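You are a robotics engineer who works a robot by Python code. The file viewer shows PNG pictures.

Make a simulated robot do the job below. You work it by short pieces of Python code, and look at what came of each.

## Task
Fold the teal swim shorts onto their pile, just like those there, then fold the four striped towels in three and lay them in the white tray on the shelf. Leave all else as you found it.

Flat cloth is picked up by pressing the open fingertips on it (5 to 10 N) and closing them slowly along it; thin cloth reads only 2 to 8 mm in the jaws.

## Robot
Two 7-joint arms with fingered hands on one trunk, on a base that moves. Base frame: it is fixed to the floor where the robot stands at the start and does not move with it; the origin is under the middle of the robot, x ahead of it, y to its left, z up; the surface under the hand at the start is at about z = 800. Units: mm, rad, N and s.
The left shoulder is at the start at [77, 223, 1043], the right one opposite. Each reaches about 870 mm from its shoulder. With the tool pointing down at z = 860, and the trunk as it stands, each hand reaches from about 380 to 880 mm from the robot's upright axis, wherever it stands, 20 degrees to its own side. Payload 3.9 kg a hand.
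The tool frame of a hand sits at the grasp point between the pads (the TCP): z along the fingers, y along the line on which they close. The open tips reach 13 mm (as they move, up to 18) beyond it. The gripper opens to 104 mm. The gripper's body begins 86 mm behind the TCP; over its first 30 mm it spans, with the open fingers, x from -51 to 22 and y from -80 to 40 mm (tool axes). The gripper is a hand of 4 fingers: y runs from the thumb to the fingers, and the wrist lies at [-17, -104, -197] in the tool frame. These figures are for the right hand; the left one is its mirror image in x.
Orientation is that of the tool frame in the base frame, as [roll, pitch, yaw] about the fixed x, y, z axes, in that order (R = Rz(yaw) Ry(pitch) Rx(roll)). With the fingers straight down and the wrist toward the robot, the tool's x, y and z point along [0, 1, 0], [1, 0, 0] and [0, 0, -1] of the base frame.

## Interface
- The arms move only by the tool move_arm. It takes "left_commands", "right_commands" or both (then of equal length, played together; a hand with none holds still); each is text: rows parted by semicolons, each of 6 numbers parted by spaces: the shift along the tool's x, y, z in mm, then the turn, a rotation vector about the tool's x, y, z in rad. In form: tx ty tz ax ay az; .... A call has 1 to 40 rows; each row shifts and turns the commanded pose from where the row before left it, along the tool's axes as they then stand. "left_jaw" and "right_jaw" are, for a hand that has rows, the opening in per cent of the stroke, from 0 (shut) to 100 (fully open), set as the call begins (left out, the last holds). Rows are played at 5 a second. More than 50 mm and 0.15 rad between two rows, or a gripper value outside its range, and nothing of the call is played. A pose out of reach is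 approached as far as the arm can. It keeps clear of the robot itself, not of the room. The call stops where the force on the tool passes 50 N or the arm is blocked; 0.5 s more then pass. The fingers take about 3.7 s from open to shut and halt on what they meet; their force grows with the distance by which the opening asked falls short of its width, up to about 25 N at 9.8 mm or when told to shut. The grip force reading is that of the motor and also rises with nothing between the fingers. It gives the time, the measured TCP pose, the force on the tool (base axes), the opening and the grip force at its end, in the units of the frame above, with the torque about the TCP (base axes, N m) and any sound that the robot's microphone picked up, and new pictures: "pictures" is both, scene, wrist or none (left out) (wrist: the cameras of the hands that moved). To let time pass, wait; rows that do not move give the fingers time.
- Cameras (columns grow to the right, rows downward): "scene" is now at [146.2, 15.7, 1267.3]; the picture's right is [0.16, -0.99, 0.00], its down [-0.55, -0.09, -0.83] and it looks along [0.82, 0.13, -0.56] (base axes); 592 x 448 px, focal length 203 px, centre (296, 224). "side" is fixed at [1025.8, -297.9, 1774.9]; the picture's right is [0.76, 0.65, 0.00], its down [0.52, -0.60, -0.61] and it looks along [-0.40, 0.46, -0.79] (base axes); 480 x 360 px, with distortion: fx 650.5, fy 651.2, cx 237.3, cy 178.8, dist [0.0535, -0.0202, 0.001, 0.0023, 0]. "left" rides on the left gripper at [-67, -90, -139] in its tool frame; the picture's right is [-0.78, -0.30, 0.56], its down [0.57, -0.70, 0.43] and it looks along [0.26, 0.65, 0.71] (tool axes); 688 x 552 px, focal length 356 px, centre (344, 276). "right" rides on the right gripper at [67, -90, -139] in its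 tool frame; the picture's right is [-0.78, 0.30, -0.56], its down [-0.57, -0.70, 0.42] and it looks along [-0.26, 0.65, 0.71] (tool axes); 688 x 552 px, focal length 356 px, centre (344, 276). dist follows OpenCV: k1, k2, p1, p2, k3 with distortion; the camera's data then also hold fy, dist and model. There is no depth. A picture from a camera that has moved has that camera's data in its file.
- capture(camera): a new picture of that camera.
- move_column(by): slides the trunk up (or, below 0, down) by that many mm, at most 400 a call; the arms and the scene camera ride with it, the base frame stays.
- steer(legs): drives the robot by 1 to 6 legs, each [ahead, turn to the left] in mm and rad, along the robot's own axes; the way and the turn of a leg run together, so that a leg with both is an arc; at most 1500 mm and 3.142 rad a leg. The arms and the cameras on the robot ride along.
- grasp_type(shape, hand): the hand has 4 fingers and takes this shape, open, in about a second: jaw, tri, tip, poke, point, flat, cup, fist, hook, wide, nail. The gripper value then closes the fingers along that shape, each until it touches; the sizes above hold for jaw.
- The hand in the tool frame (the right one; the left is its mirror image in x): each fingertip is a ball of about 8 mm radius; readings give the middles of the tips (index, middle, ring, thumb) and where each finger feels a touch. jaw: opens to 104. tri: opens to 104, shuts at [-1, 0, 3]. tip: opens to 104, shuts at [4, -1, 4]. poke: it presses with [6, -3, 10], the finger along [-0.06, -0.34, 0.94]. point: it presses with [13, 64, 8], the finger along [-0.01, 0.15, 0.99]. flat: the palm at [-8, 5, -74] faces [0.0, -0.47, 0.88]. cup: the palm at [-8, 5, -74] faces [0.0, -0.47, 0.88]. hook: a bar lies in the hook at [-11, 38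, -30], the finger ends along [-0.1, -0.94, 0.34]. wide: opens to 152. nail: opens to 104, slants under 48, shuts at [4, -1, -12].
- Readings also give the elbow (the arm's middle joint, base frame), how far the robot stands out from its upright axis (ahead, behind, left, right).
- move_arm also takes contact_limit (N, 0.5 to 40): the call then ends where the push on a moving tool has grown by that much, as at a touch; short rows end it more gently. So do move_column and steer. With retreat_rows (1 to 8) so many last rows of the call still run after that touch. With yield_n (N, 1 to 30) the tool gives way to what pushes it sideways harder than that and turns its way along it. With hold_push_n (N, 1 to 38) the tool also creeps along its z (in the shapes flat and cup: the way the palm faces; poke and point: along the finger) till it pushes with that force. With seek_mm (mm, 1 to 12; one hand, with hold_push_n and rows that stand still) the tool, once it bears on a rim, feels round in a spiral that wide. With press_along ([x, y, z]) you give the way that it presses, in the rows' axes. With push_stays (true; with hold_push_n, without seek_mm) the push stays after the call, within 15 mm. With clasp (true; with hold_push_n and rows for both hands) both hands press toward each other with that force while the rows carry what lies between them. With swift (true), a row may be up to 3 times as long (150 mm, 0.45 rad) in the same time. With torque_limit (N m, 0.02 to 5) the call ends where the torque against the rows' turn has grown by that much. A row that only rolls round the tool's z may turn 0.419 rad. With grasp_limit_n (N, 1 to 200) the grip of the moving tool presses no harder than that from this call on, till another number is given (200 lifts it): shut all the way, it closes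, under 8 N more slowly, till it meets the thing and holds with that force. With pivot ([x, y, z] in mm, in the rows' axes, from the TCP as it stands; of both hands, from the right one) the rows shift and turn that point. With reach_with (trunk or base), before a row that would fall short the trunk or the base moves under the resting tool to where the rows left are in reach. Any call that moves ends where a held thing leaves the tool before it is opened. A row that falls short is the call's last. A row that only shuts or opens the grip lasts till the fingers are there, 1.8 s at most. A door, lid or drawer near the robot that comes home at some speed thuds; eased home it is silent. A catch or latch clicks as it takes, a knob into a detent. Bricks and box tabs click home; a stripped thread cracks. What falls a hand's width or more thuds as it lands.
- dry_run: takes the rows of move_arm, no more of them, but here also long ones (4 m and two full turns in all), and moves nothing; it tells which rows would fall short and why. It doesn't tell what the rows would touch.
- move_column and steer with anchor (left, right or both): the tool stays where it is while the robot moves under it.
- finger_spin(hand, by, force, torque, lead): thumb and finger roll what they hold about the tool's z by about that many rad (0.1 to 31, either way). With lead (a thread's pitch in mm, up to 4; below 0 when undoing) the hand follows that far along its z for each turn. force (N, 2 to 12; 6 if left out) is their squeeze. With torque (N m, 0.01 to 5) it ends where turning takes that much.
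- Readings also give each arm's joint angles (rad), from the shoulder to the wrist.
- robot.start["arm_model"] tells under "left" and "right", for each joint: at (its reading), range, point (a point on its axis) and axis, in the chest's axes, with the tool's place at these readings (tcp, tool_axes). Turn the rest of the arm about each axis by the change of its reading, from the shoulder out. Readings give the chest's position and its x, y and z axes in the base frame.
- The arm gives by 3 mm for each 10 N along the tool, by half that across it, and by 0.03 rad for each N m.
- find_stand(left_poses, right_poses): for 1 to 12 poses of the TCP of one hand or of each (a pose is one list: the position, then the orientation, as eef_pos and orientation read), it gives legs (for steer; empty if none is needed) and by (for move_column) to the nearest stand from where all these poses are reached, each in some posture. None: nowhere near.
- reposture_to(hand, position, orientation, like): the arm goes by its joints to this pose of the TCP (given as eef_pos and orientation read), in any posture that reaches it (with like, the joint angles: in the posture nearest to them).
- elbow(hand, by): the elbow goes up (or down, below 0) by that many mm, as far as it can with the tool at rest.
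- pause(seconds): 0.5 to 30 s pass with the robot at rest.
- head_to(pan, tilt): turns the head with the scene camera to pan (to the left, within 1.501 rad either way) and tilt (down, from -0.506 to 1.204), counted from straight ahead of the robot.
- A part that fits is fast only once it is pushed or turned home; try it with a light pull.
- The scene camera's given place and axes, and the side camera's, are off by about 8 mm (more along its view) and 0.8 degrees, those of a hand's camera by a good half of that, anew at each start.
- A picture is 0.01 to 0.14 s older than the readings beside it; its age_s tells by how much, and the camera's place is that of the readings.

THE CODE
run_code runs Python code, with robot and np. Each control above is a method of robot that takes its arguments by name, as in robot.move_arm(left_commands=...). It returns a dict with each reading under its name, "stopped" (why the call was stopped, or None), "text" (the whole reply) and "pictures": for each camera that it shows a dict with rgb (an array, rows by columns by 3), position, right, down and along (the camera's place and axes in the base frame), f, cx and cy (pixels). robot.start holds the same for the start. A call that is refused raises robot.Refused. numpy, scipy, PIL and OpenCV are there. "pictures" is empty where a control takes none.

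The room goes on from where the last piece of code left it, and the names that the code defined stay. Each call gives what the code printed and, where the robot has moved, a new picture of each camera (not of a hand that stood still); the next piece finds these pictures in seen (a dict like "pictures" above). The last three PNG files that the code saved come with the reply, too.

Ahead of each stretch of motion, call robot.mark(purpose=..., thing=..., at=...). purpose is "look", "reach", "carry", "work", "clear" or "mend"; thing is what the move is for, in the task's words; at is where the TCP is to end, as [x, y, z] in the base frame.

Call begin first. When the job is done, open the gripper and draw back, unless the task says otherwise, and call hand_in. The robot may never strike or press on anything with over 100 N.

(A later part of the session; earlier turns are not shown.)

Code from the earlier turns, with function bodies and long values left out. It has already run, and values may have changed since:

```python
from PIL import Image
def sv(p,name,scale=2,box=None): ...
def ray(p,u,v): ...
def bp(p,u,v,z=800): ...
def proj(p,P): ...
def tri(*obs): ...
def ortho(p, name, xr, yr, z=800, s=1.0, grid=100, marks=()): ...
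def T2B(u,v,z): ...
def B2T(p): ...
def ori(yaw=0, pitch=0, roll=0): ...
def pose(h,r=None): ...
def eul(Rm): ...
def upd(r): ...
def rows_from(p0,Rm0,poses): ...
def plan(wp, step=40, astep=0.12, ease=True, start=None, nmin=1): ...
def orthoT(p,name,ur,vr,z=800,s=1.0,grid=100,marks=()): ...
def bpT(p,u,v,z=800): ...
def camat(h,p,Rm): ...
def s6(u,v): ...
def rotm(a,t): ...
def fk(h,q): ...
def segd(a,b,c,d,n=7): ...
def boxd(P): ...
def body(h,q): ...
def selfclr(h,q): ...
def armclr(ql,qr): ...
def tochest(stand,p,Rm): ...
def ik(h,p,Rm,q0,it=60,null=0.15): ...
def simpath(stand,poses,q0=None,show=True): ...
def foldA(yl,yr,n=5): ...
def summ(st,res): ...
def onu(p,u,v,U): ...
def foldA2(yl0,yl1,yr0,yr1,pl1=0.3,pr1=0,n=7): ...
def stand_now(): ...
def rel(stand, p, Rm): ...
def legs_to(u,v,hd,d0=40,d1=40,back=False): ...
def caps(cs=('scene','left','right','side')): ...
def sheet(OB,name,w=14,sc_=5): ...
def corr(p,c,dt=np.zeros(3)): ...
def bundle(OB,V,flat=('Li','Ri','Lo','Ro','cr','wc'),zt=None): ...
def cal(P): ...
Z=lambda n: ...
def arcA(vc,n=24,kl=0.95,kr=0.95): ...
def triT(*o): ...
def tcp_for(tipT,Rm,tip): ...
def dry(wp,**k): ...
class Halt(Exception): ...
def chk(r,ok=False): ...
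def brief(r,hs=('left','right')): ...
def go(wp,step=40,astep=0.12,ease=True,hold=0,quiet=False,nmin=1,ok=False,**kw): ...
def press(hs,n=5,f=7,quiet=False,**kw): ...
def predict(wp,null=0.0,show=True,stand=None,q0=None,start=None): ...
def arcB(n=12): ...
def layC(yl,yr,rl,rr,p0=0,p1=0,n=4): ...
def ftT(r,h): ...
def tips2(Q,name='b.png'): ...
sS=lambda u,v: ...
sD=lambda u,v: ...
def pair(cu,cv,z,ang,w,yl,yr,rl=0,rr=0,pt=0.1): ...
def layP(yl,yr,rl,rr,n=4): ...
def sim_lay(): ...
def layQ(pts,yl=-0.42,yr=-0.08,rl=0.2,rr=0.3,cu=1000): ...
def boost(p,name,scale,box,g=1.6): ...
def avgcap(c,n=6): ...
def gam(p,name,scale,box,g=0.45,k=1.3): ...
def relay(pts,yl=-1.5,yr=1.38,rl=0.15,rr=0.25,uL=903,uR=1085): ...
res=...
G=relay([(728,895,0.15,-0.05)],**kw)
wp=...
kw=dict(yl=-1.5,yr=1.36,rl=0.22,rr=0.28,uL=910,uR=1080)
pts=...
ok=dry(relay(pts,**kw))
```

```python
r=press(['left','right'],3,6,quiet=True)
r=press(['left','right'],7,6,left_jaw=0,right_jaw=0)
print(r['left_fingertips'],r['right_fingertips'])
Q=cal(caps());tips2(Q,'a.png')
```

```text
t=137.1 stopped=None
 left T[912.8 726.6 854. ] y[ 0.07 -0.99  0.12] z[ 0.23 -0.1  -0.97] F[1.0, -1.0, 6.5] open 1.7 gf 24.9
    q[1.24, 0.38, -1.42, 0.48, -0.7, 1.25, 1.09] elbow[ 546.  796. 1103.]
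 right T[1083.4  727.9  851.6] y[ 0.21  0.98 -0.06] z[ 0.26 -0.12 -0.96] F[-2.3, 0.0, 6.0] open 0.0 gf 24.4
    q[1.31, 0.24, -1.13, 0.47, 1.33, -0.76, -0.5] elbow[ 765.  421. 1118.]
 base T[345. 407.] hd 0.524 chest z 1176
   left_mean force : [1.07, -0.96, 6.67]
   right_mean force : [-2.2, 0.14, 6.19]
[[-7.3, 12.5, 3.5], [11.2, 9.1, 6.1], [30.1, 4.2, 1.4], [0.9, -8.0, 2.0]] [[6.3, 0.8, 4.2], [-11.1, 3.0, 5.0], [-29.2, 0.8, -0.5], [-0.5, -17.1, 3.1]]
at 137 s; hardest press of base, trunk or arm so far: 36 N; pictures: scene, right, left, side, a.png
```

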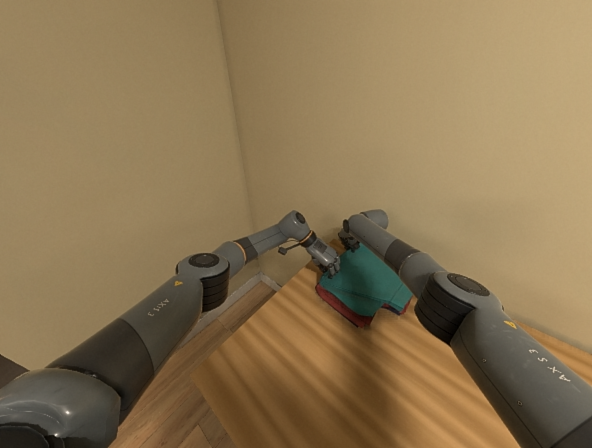

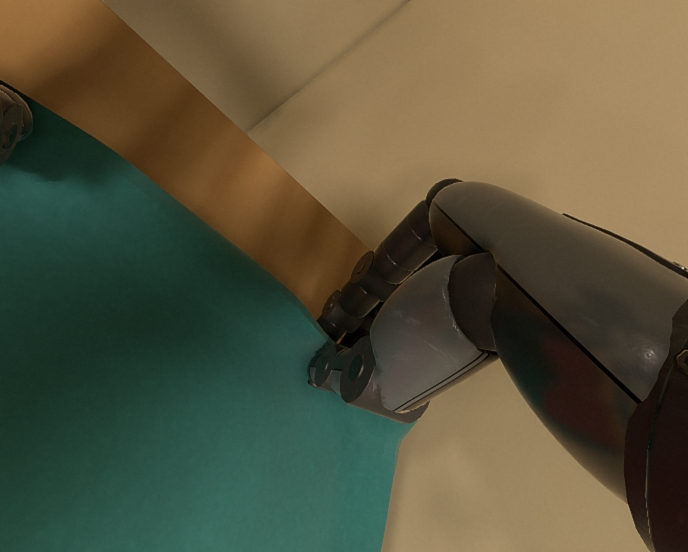

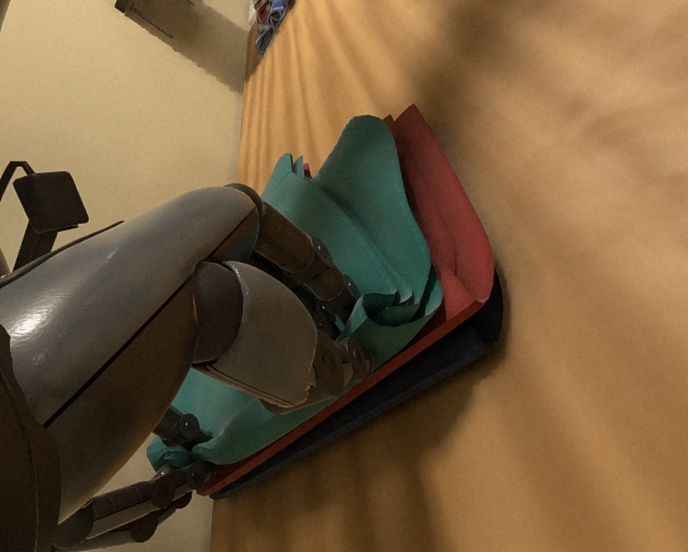

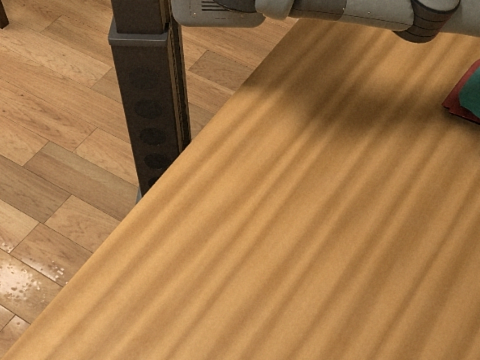

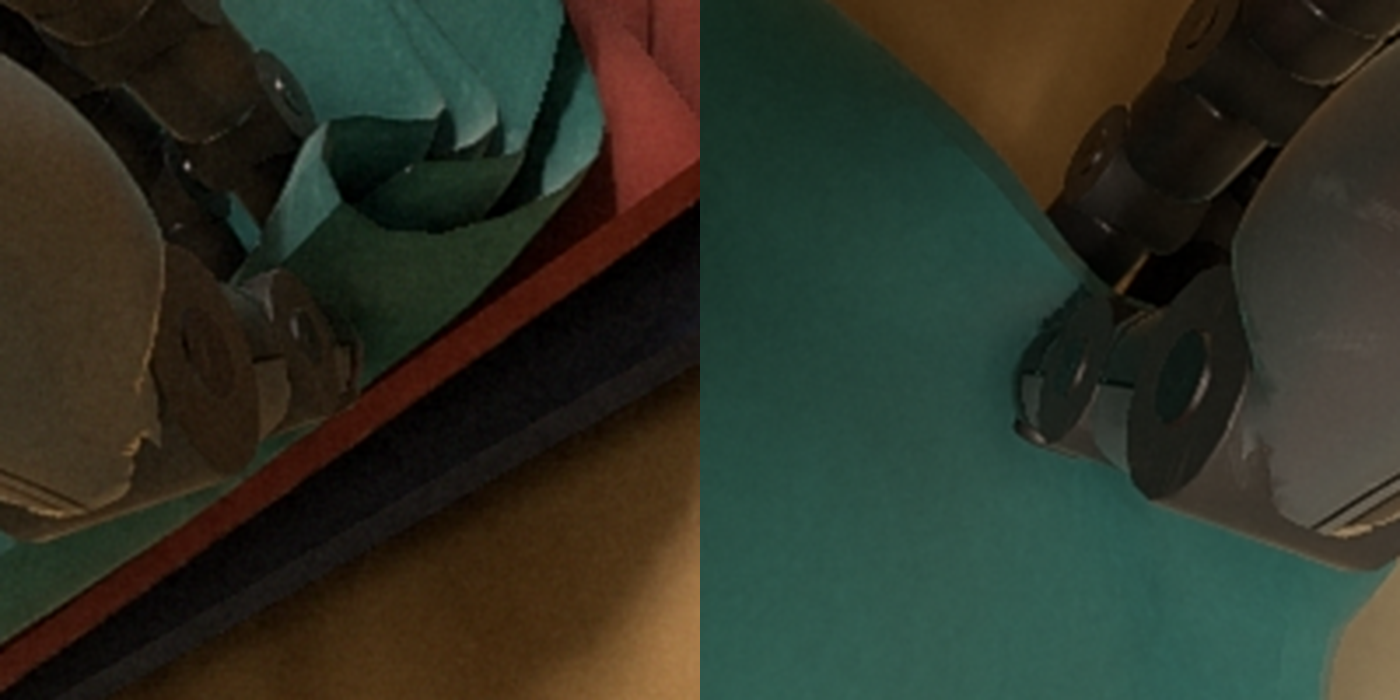

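```python
kw=dict(yl=-1.5,yr=1.36,rl=0.22,rr=0.28,uL=913,uR=1083)
r=go(relay([(715,900,0.12,-0.06),(670,960,0.1,-0.03)],**kw),step=20)
Q=cal(caps()); gam(Q['left'],'a.png',3,(130,130,560,520),0.7,1.3)
```

```text
t=139.1 stopped=None
 left T[914.5 671.3 955. ] y[ 0.07 -0.99  0.1 ] z[ 0.21 -0.08 -0.97] F[0.7, 0.0, 0.1] open 1.7 gf 24.5
    q[1.39, 0.53, -1.39, 0.85, -0.77, 1.18, 1.41] elbow[ 539.  825. 1159.]
 right T[1084.5  668.8  956.7] y[ 0.21  0.98 -0.03] z[ 0.26 -0.09 -0.96] F[-0.5, 0.3, -0.9] open 0.0 gf 24.3
    q[1.23, 0.71, -1.06, 1.19, 1.21, -0.94, -0.2] elbow[ 817.  296. 1143.]
 base T[345. 407.] hd 0.524 chest z 1178
at 139 s; hardest press of base, trunk or arm so far: 36 N; pictures: scene, right, left, side, a.png
```

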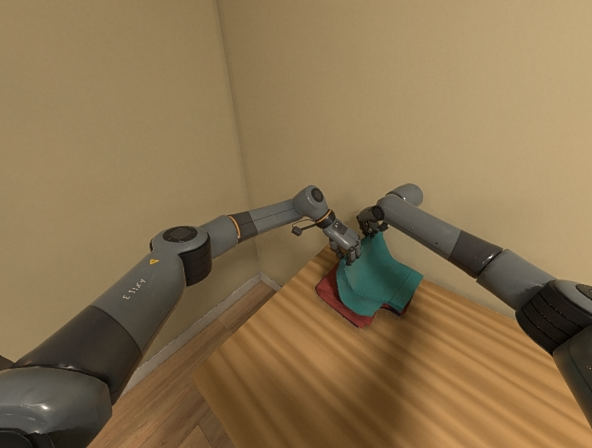

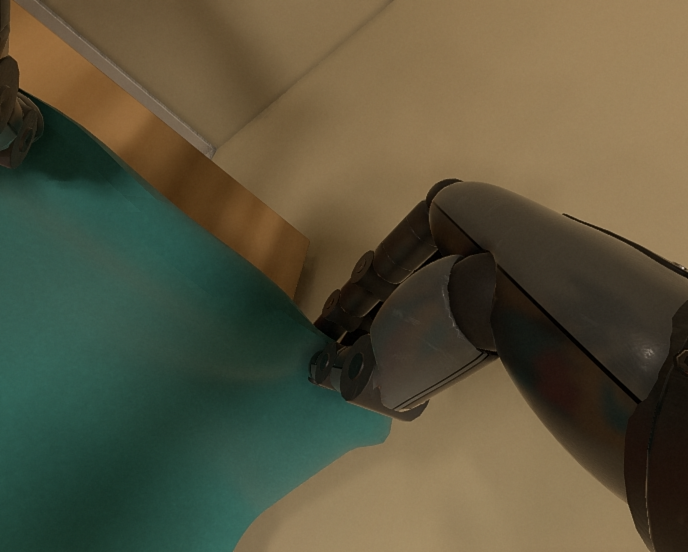

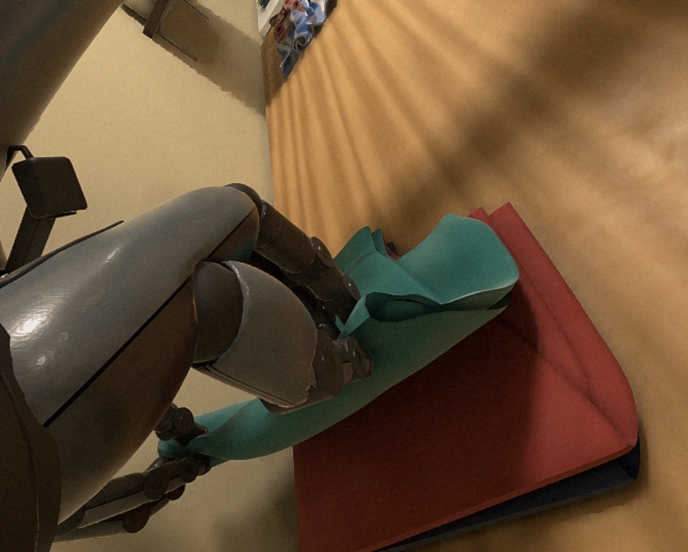

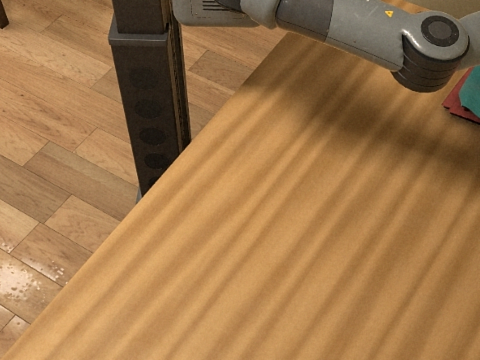

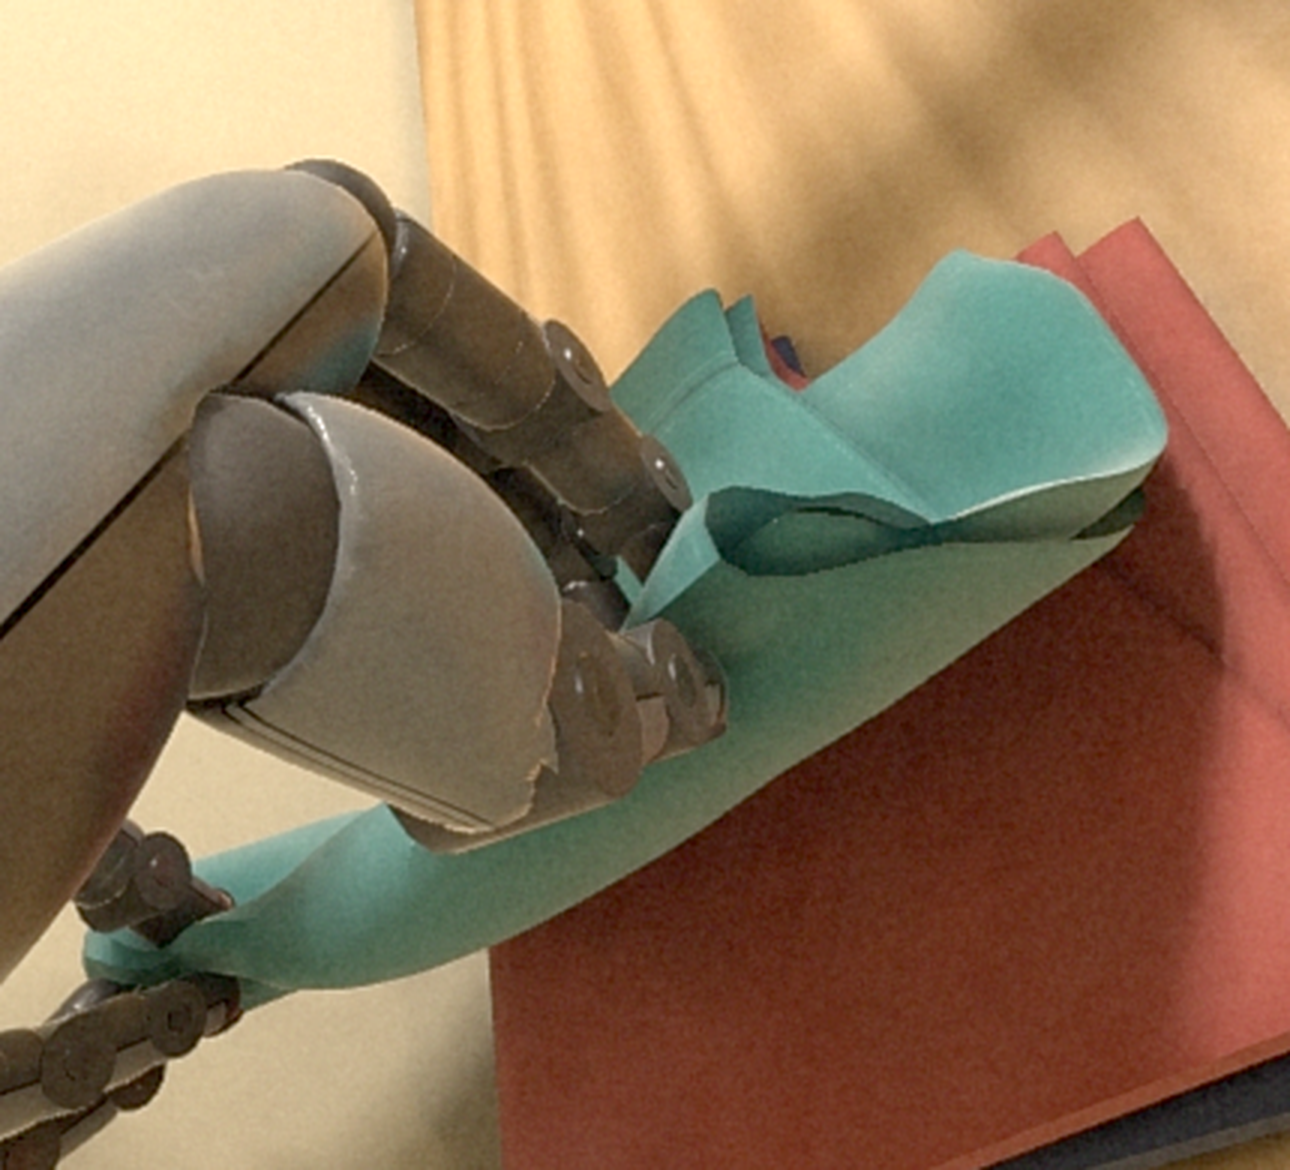

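```python
wp=relay([(570,1050,0.05,0),(480,1122,0,0),(345,1108,0,0)],**kw)
if dry(wp):
    r=go(wp,step=20)
    Q=cal(caps()); gam(Q['left'],'a.png',3,(130,130,560,520),0.7,1.3); gam(Q['scene'],'b.png',6,(380,130,592,340),0.8,1.2)
```

```text
11 rows: every row is in reach
t=144.4 stopped=None
 left T[ 911.6  344.5 1107.4] y[ 0.07 -1.    0.  ] z[ 0.22  0.01 -0.98] F[1.2, -0.3, -0.8] open 1.5 gf 24.7
    q[1.91, 0.02, -1.41, 0.72, -0.8, 1.07, 2.0] elbow[ 602.  650. 1261.]
 right T[1084.3  345.3 1107.1] y[ 0.2   0.98 -0.  ] z[ 0.27 -0.06 -0.96] F[-0.9, 0.1, -1.2] open 0.0 gf 25.0
    q[0.84, 1.62, -0.56, 1.69, 1.84, -1.11, -0.61] elbow[ 739.   59. 1229.]
 base T[345. 407.] hd 0.524 chest z 1178
at 145 s; hardest press of base, trunk or arm so far: 36 N; pictures: scene, right, left, side, a.png, b.png
```

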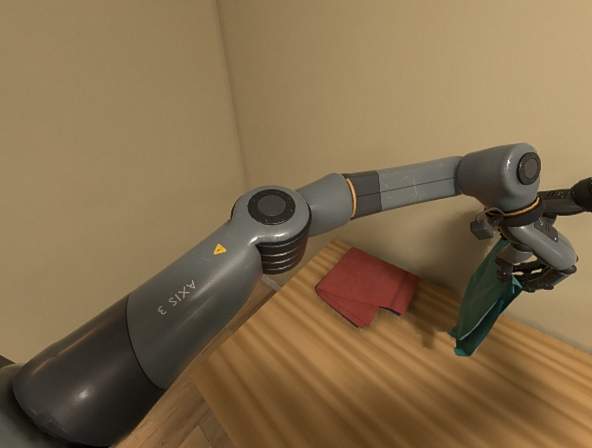

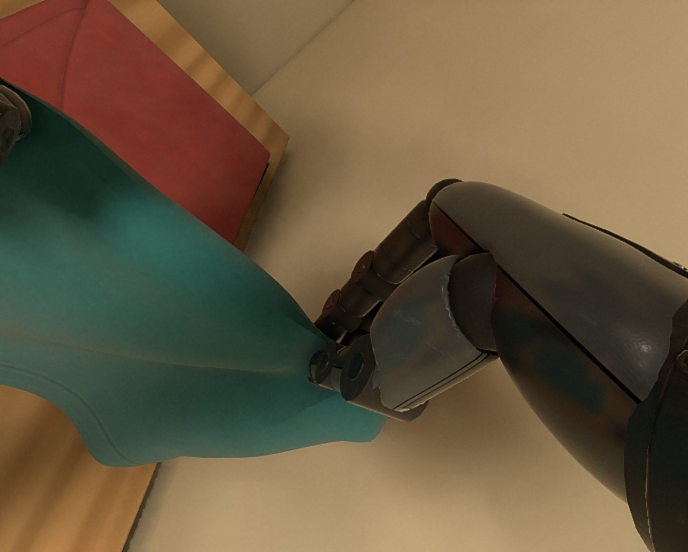

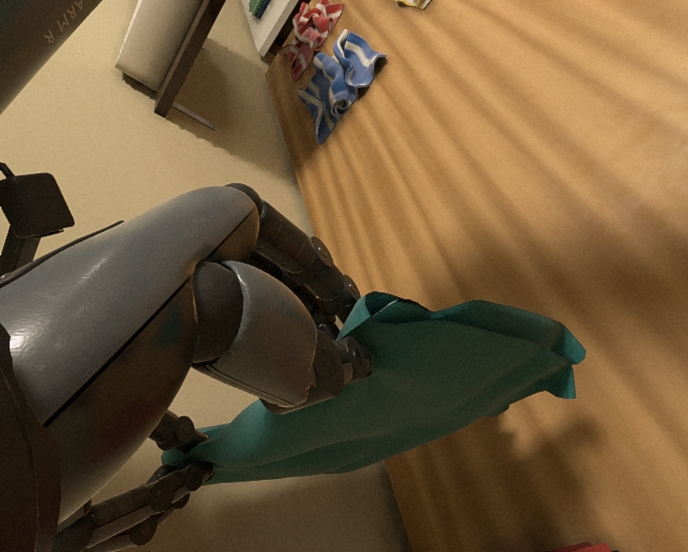

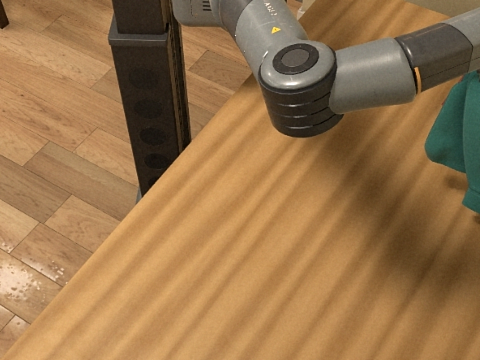

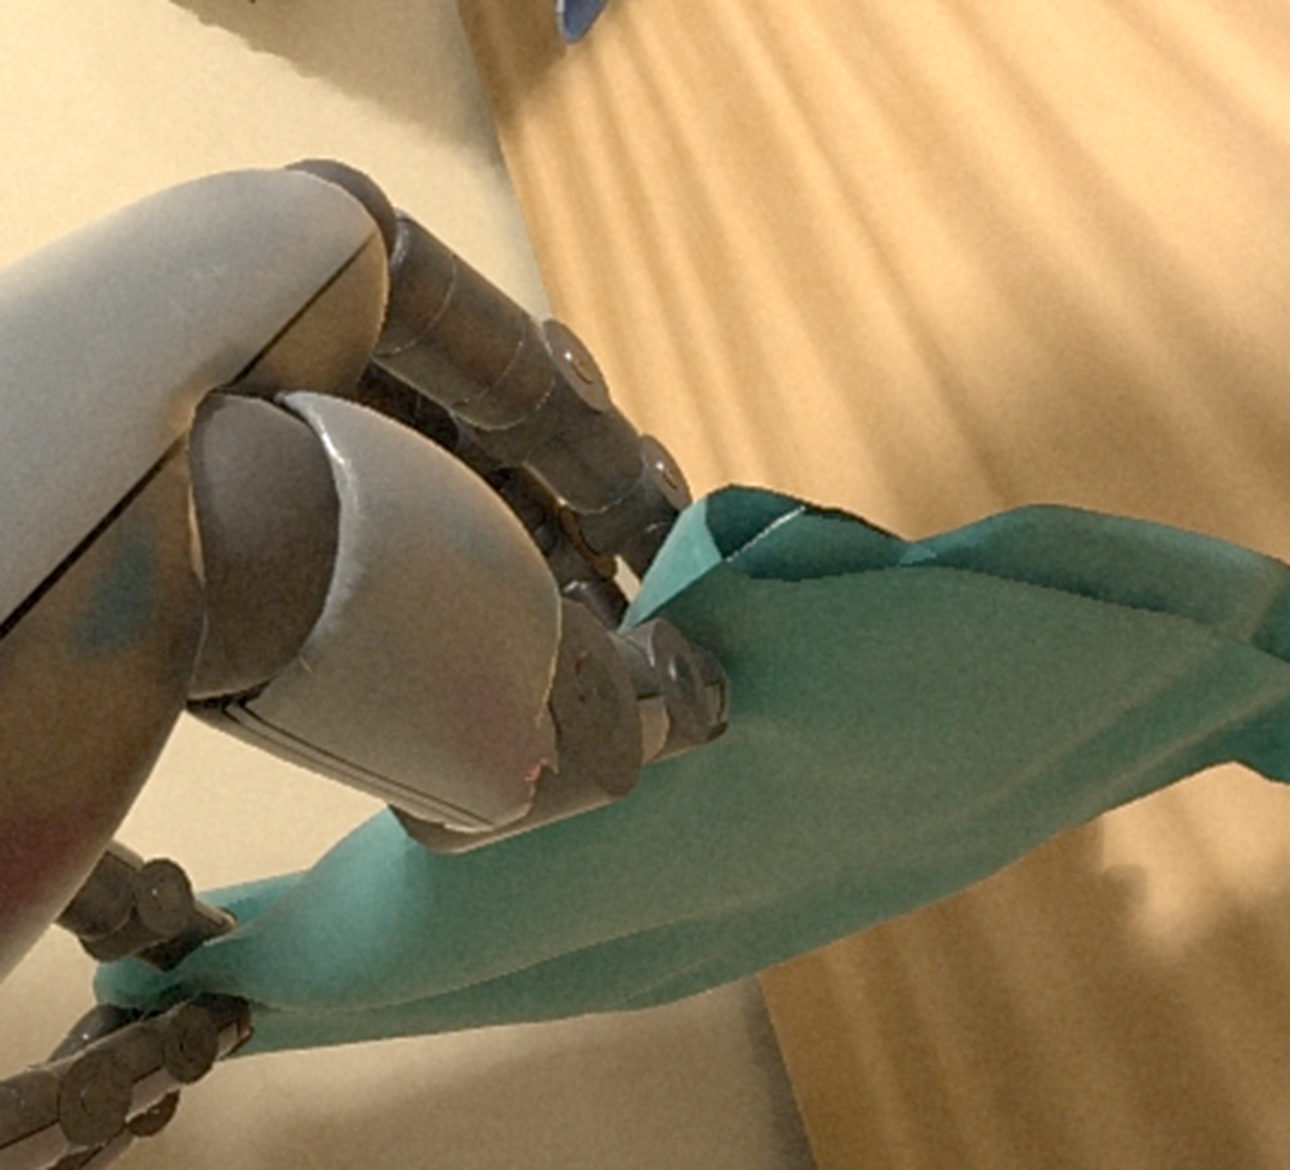

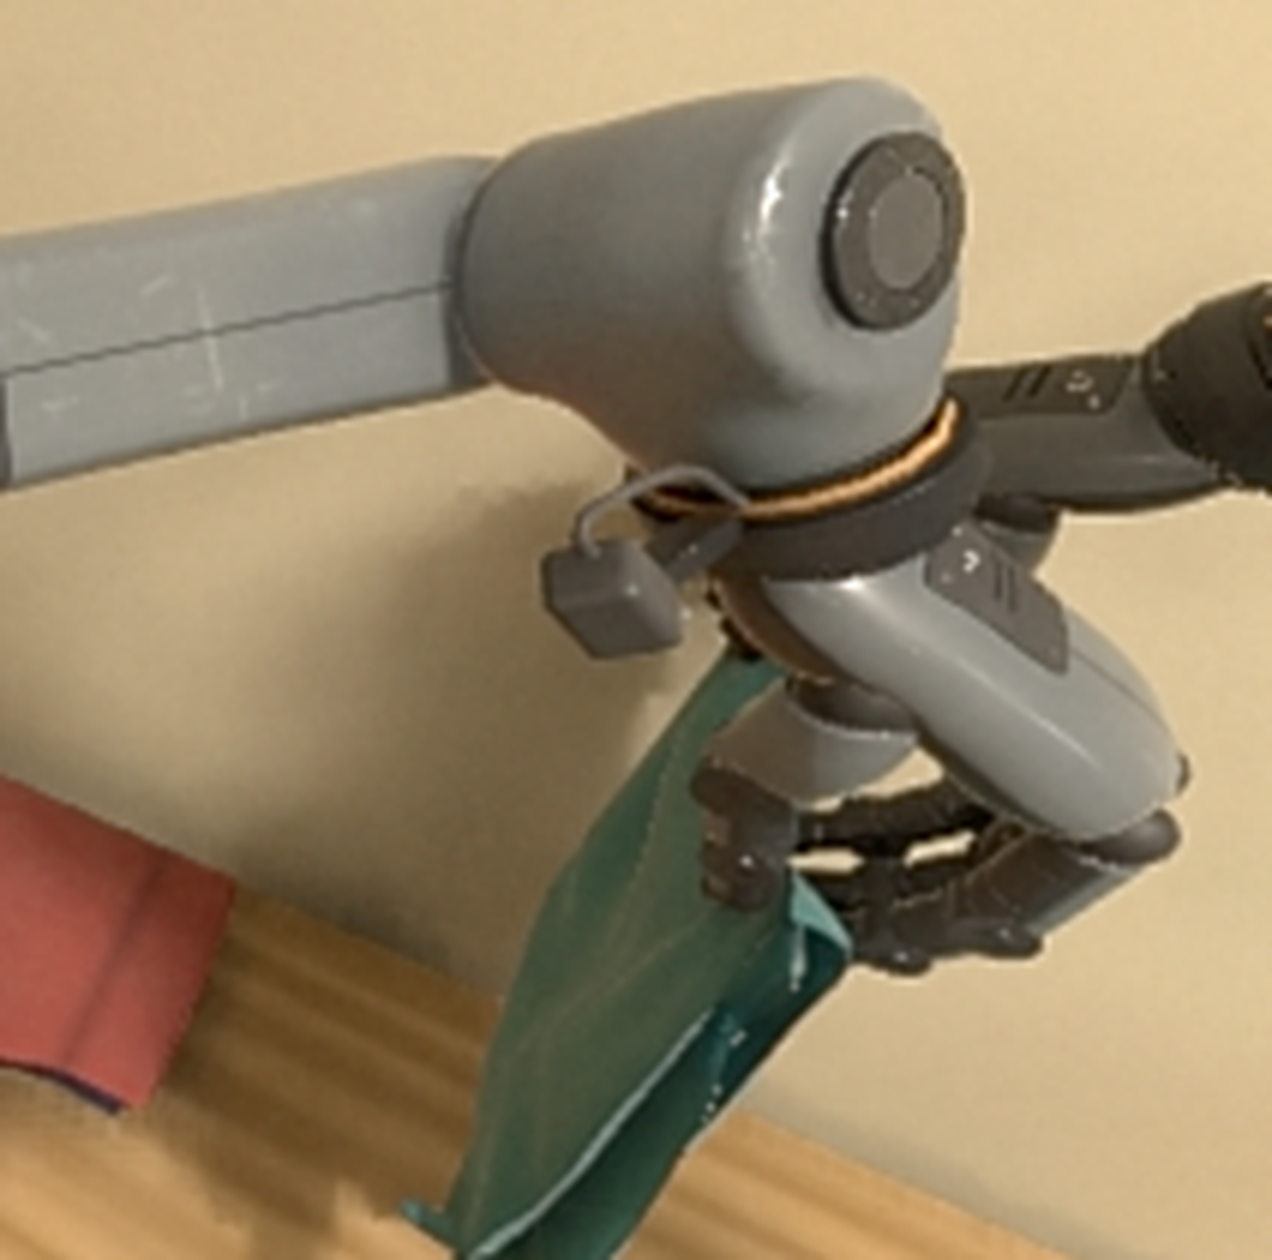

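```python
Q=cal(caps()); gam(Q['left'],'a.png',6,(420,270,620,470),0.6,1.5); gam(Q['scene'],'b.png',10,(420,250,530,370),0.7,1.3);gam(Q['side'],'c.png',6,(400,60,480,230),0.7,1.3)
```

```text
at 148 s; hardest press of base, trunk or arm so far: 36 N; pictures: a.png, b.png, c.png
```

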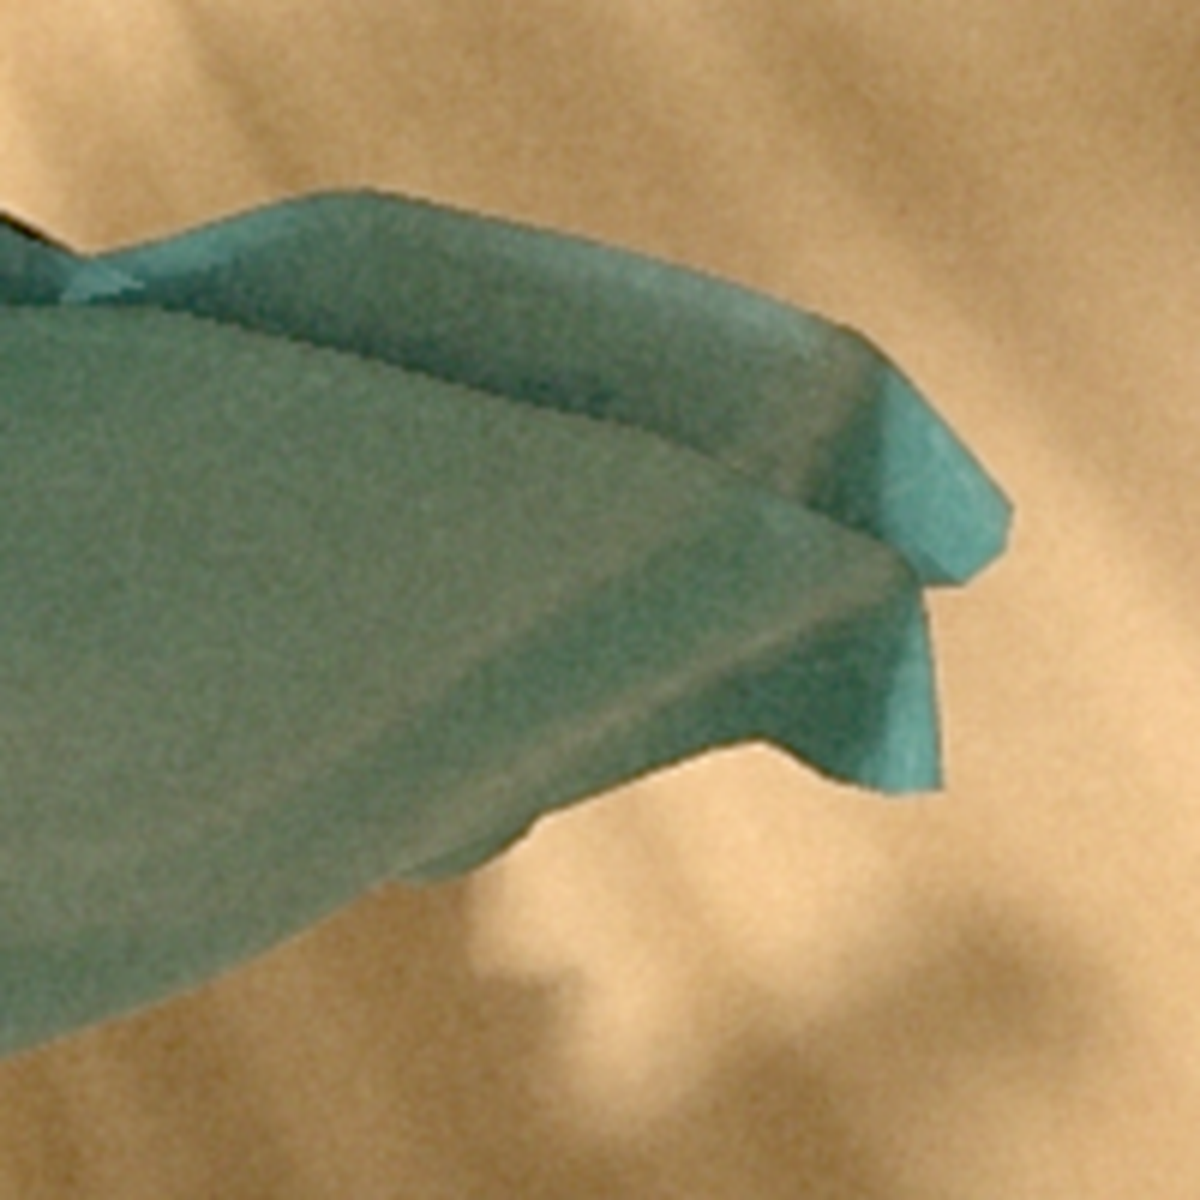

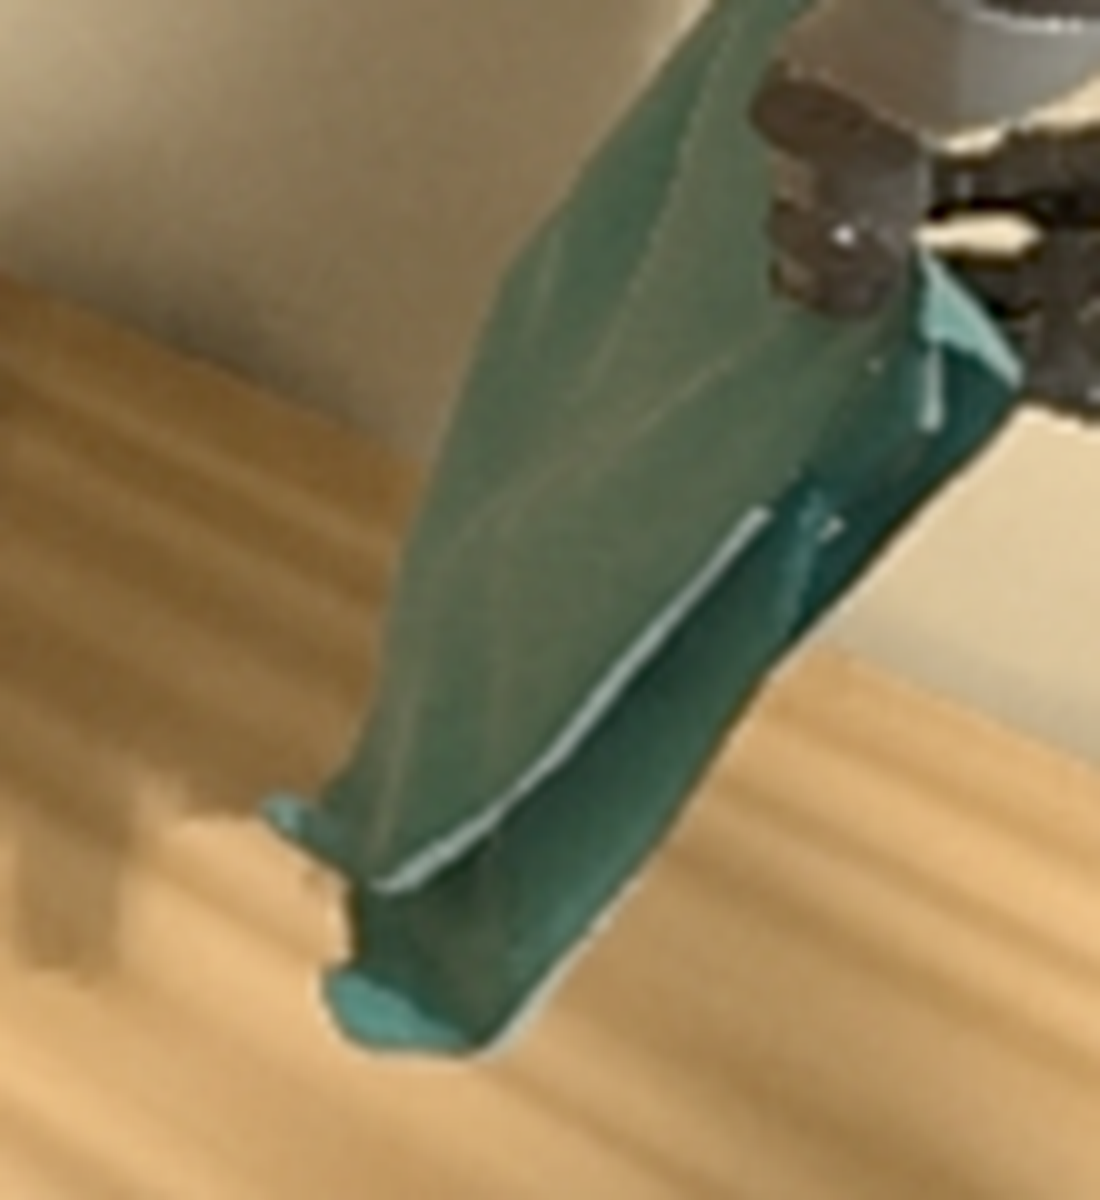

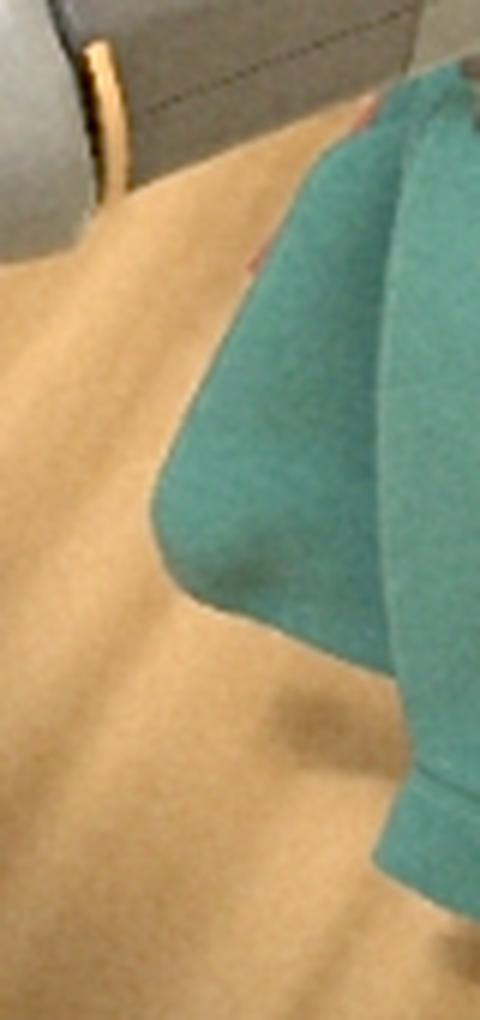

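```python
wp=relay([(358,1058,0,0),(395,1018,0,0),(455,998,0,0),(510,990,0,0)],**kw)
if dry(wp):
    r=go(wp,step=16)
    Q=cal(caps()); gam(Q['left'],'a.png',3.5,(300,150,660,500),0.6,1.5); gam(Q['scene'],'b.png',7,(330,200,500,370),0.7,1.3)
```

```text
7 rows: every row is in reach
t=151.2 stopped=None
 left T[912.4 510.8 990.9] y[ 0.07 -1.    0.  ] z[ 0.22  0.01 -0.98] F[0.6, -0.2, -0.7] open 1.5 gf 25.2
    q[1.59, 0.37, -1.46, 1.02, -0.87, 1.0, 1.78] elbow[ 575.  774. 1197.]
 right T[1083.4  509.5  990.1] y[0.21 0.98 0.  ] z[ 0.27 -0.06 -0.96] F[-0.1, -0.2, -0.8] open 0.0 gf 24.9
    q[0.96, 1.19, -0.82, 1.65, 1.36, -0.98, -0.28] elbow[ 798.  146. 1148.]
 base T[345. 407.] hd 0.524 chest z 1170
at 152 s; hardest press of base, trunk or arm so far: 36 N; pictures: scene, right, left, side, a.png, b.png
```

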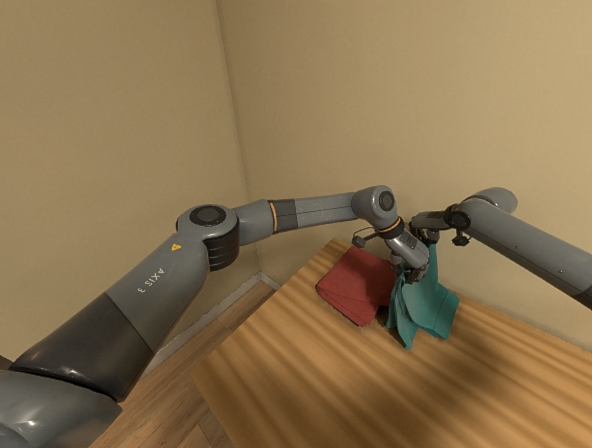

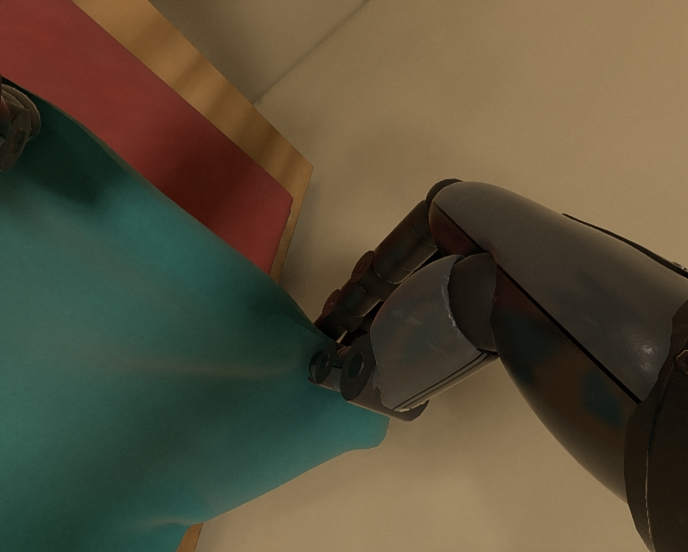

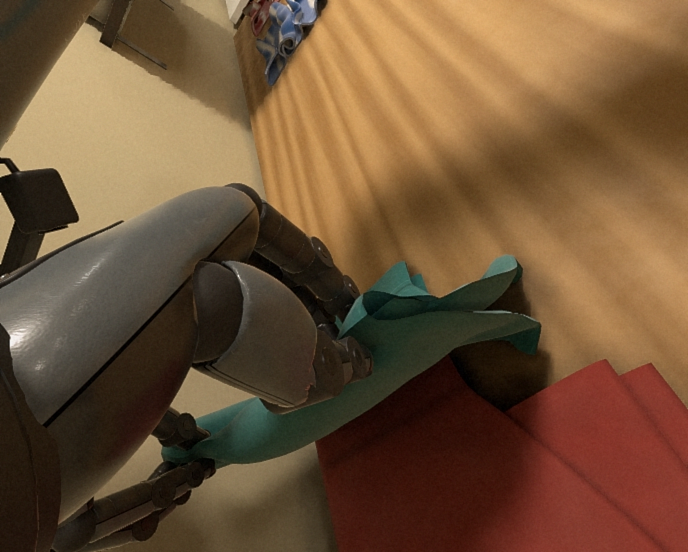

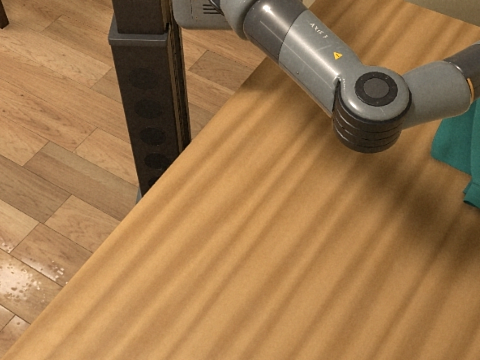

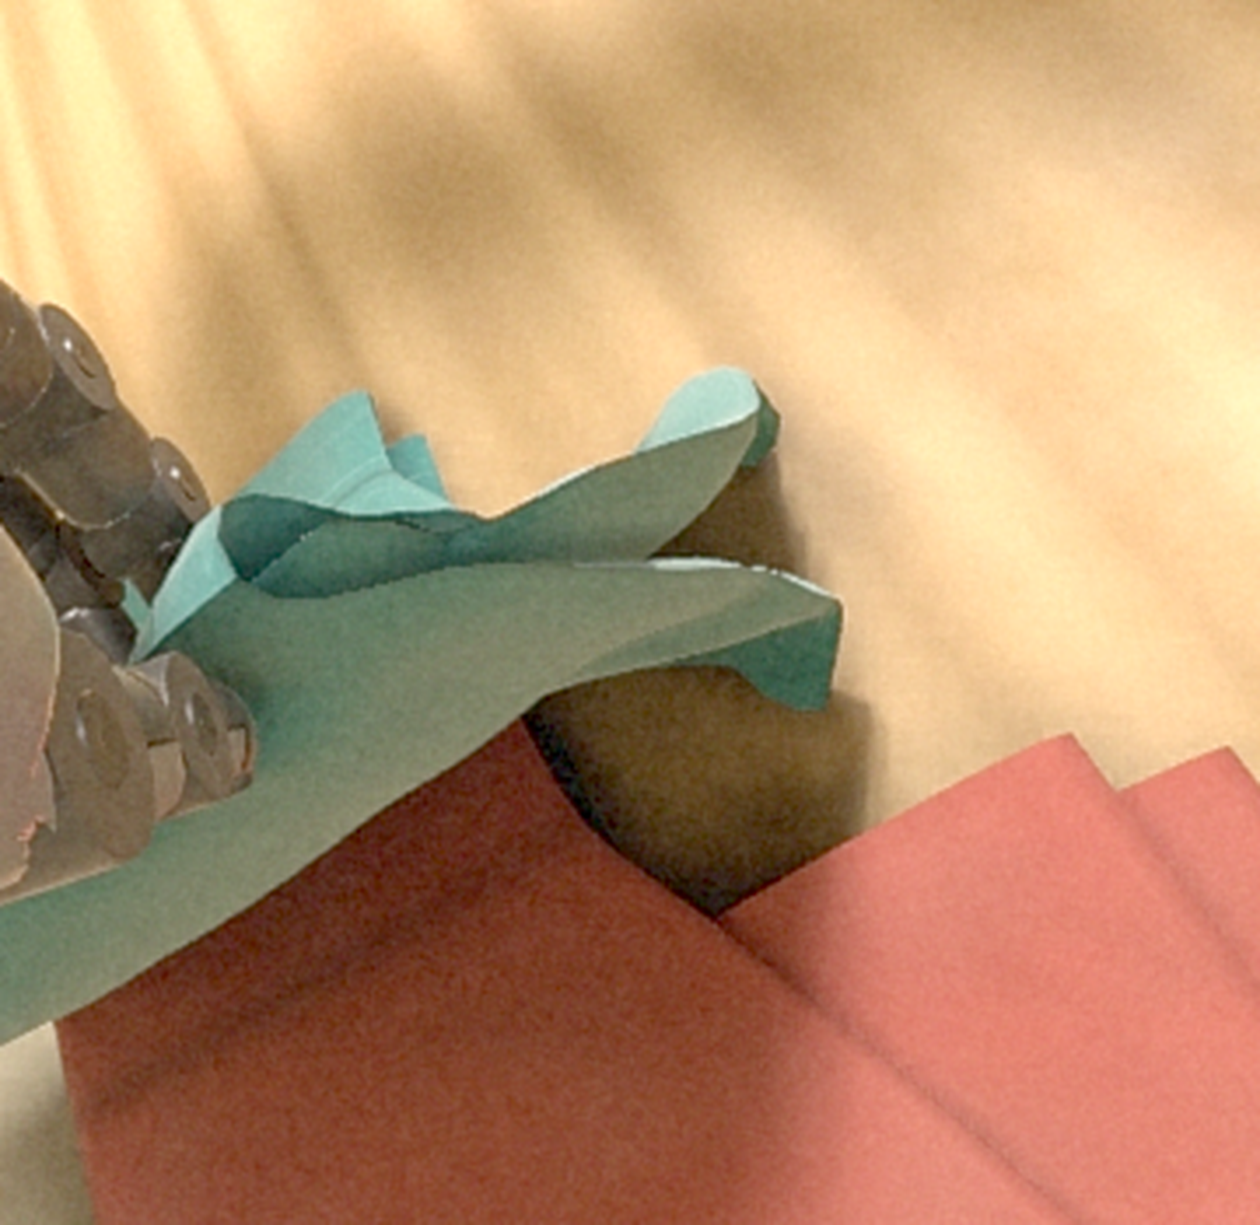

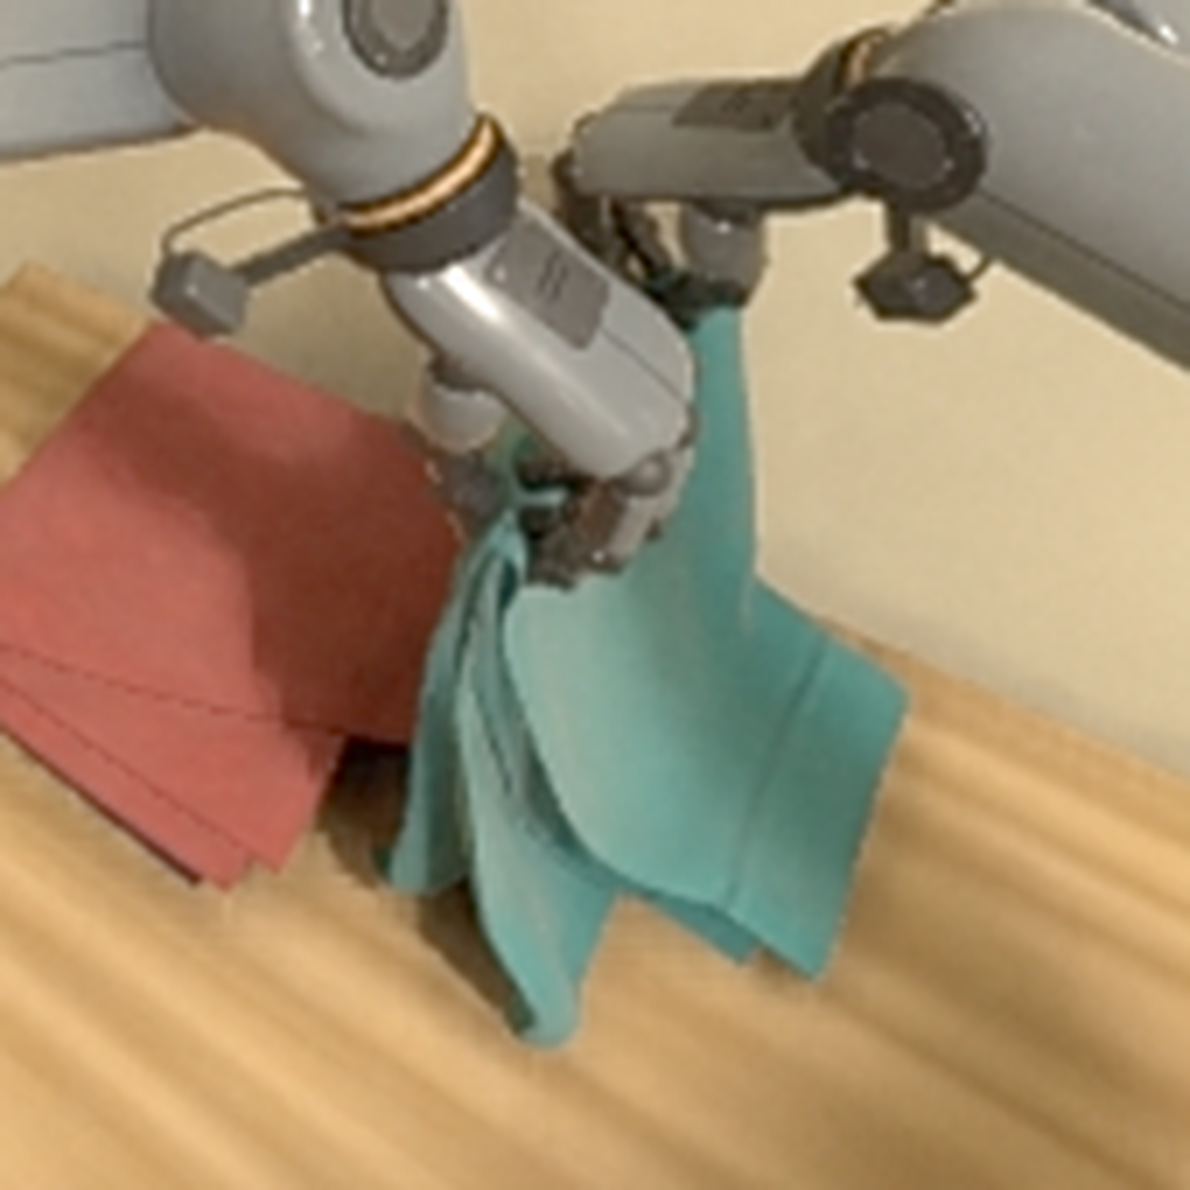

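```python
wp=relay([(565,968,0.02,0),(630,935,0.06,0),(665,912,0.1,0)],**kw)
if dry(wp):
    r=go(wp,step=16)
    Q=cal(caps()); gam(Q['left'],'a.png',3.5,(280,100,640,450),0.6,1.5); gam(Q['scene'],'b.png',8,(300,200,470,350),0.7,1.3)
```

```text
6 rows: every row is in reach
t=154.5 stopped=None
 left T[912.4 665.3 912.4] y[ 0.07 -0.99  0.1 ] z[ 0.23 -0.08 -0.97] F[0.7, -0.6, -0.5] open 1.5 gf 25.1
    q[1.33, 0.51, -1.4, 0.85, -0.78, 1.12, 1.37] elbow[ 537.  824. 1135.]
 right T[1083.1  664.6  912.6] y[0.21 0.98 0.01] z[ 0.27 -0.05 -0.96] F[0.0, -0.5, -0.4] open 0.0 gf 24.9
    q[1.12, 0.69, -1.0, 1.21, 1.13, -0.88, -0.22] elbow[ 813.  288. 1105.]
 base T[345. 407.] hd 0.524 chest z 1170
at 155 s; hardest press of base, trunk or arm so far: 36 N; pictures: scene, right, left, side, a.png, b.png
```

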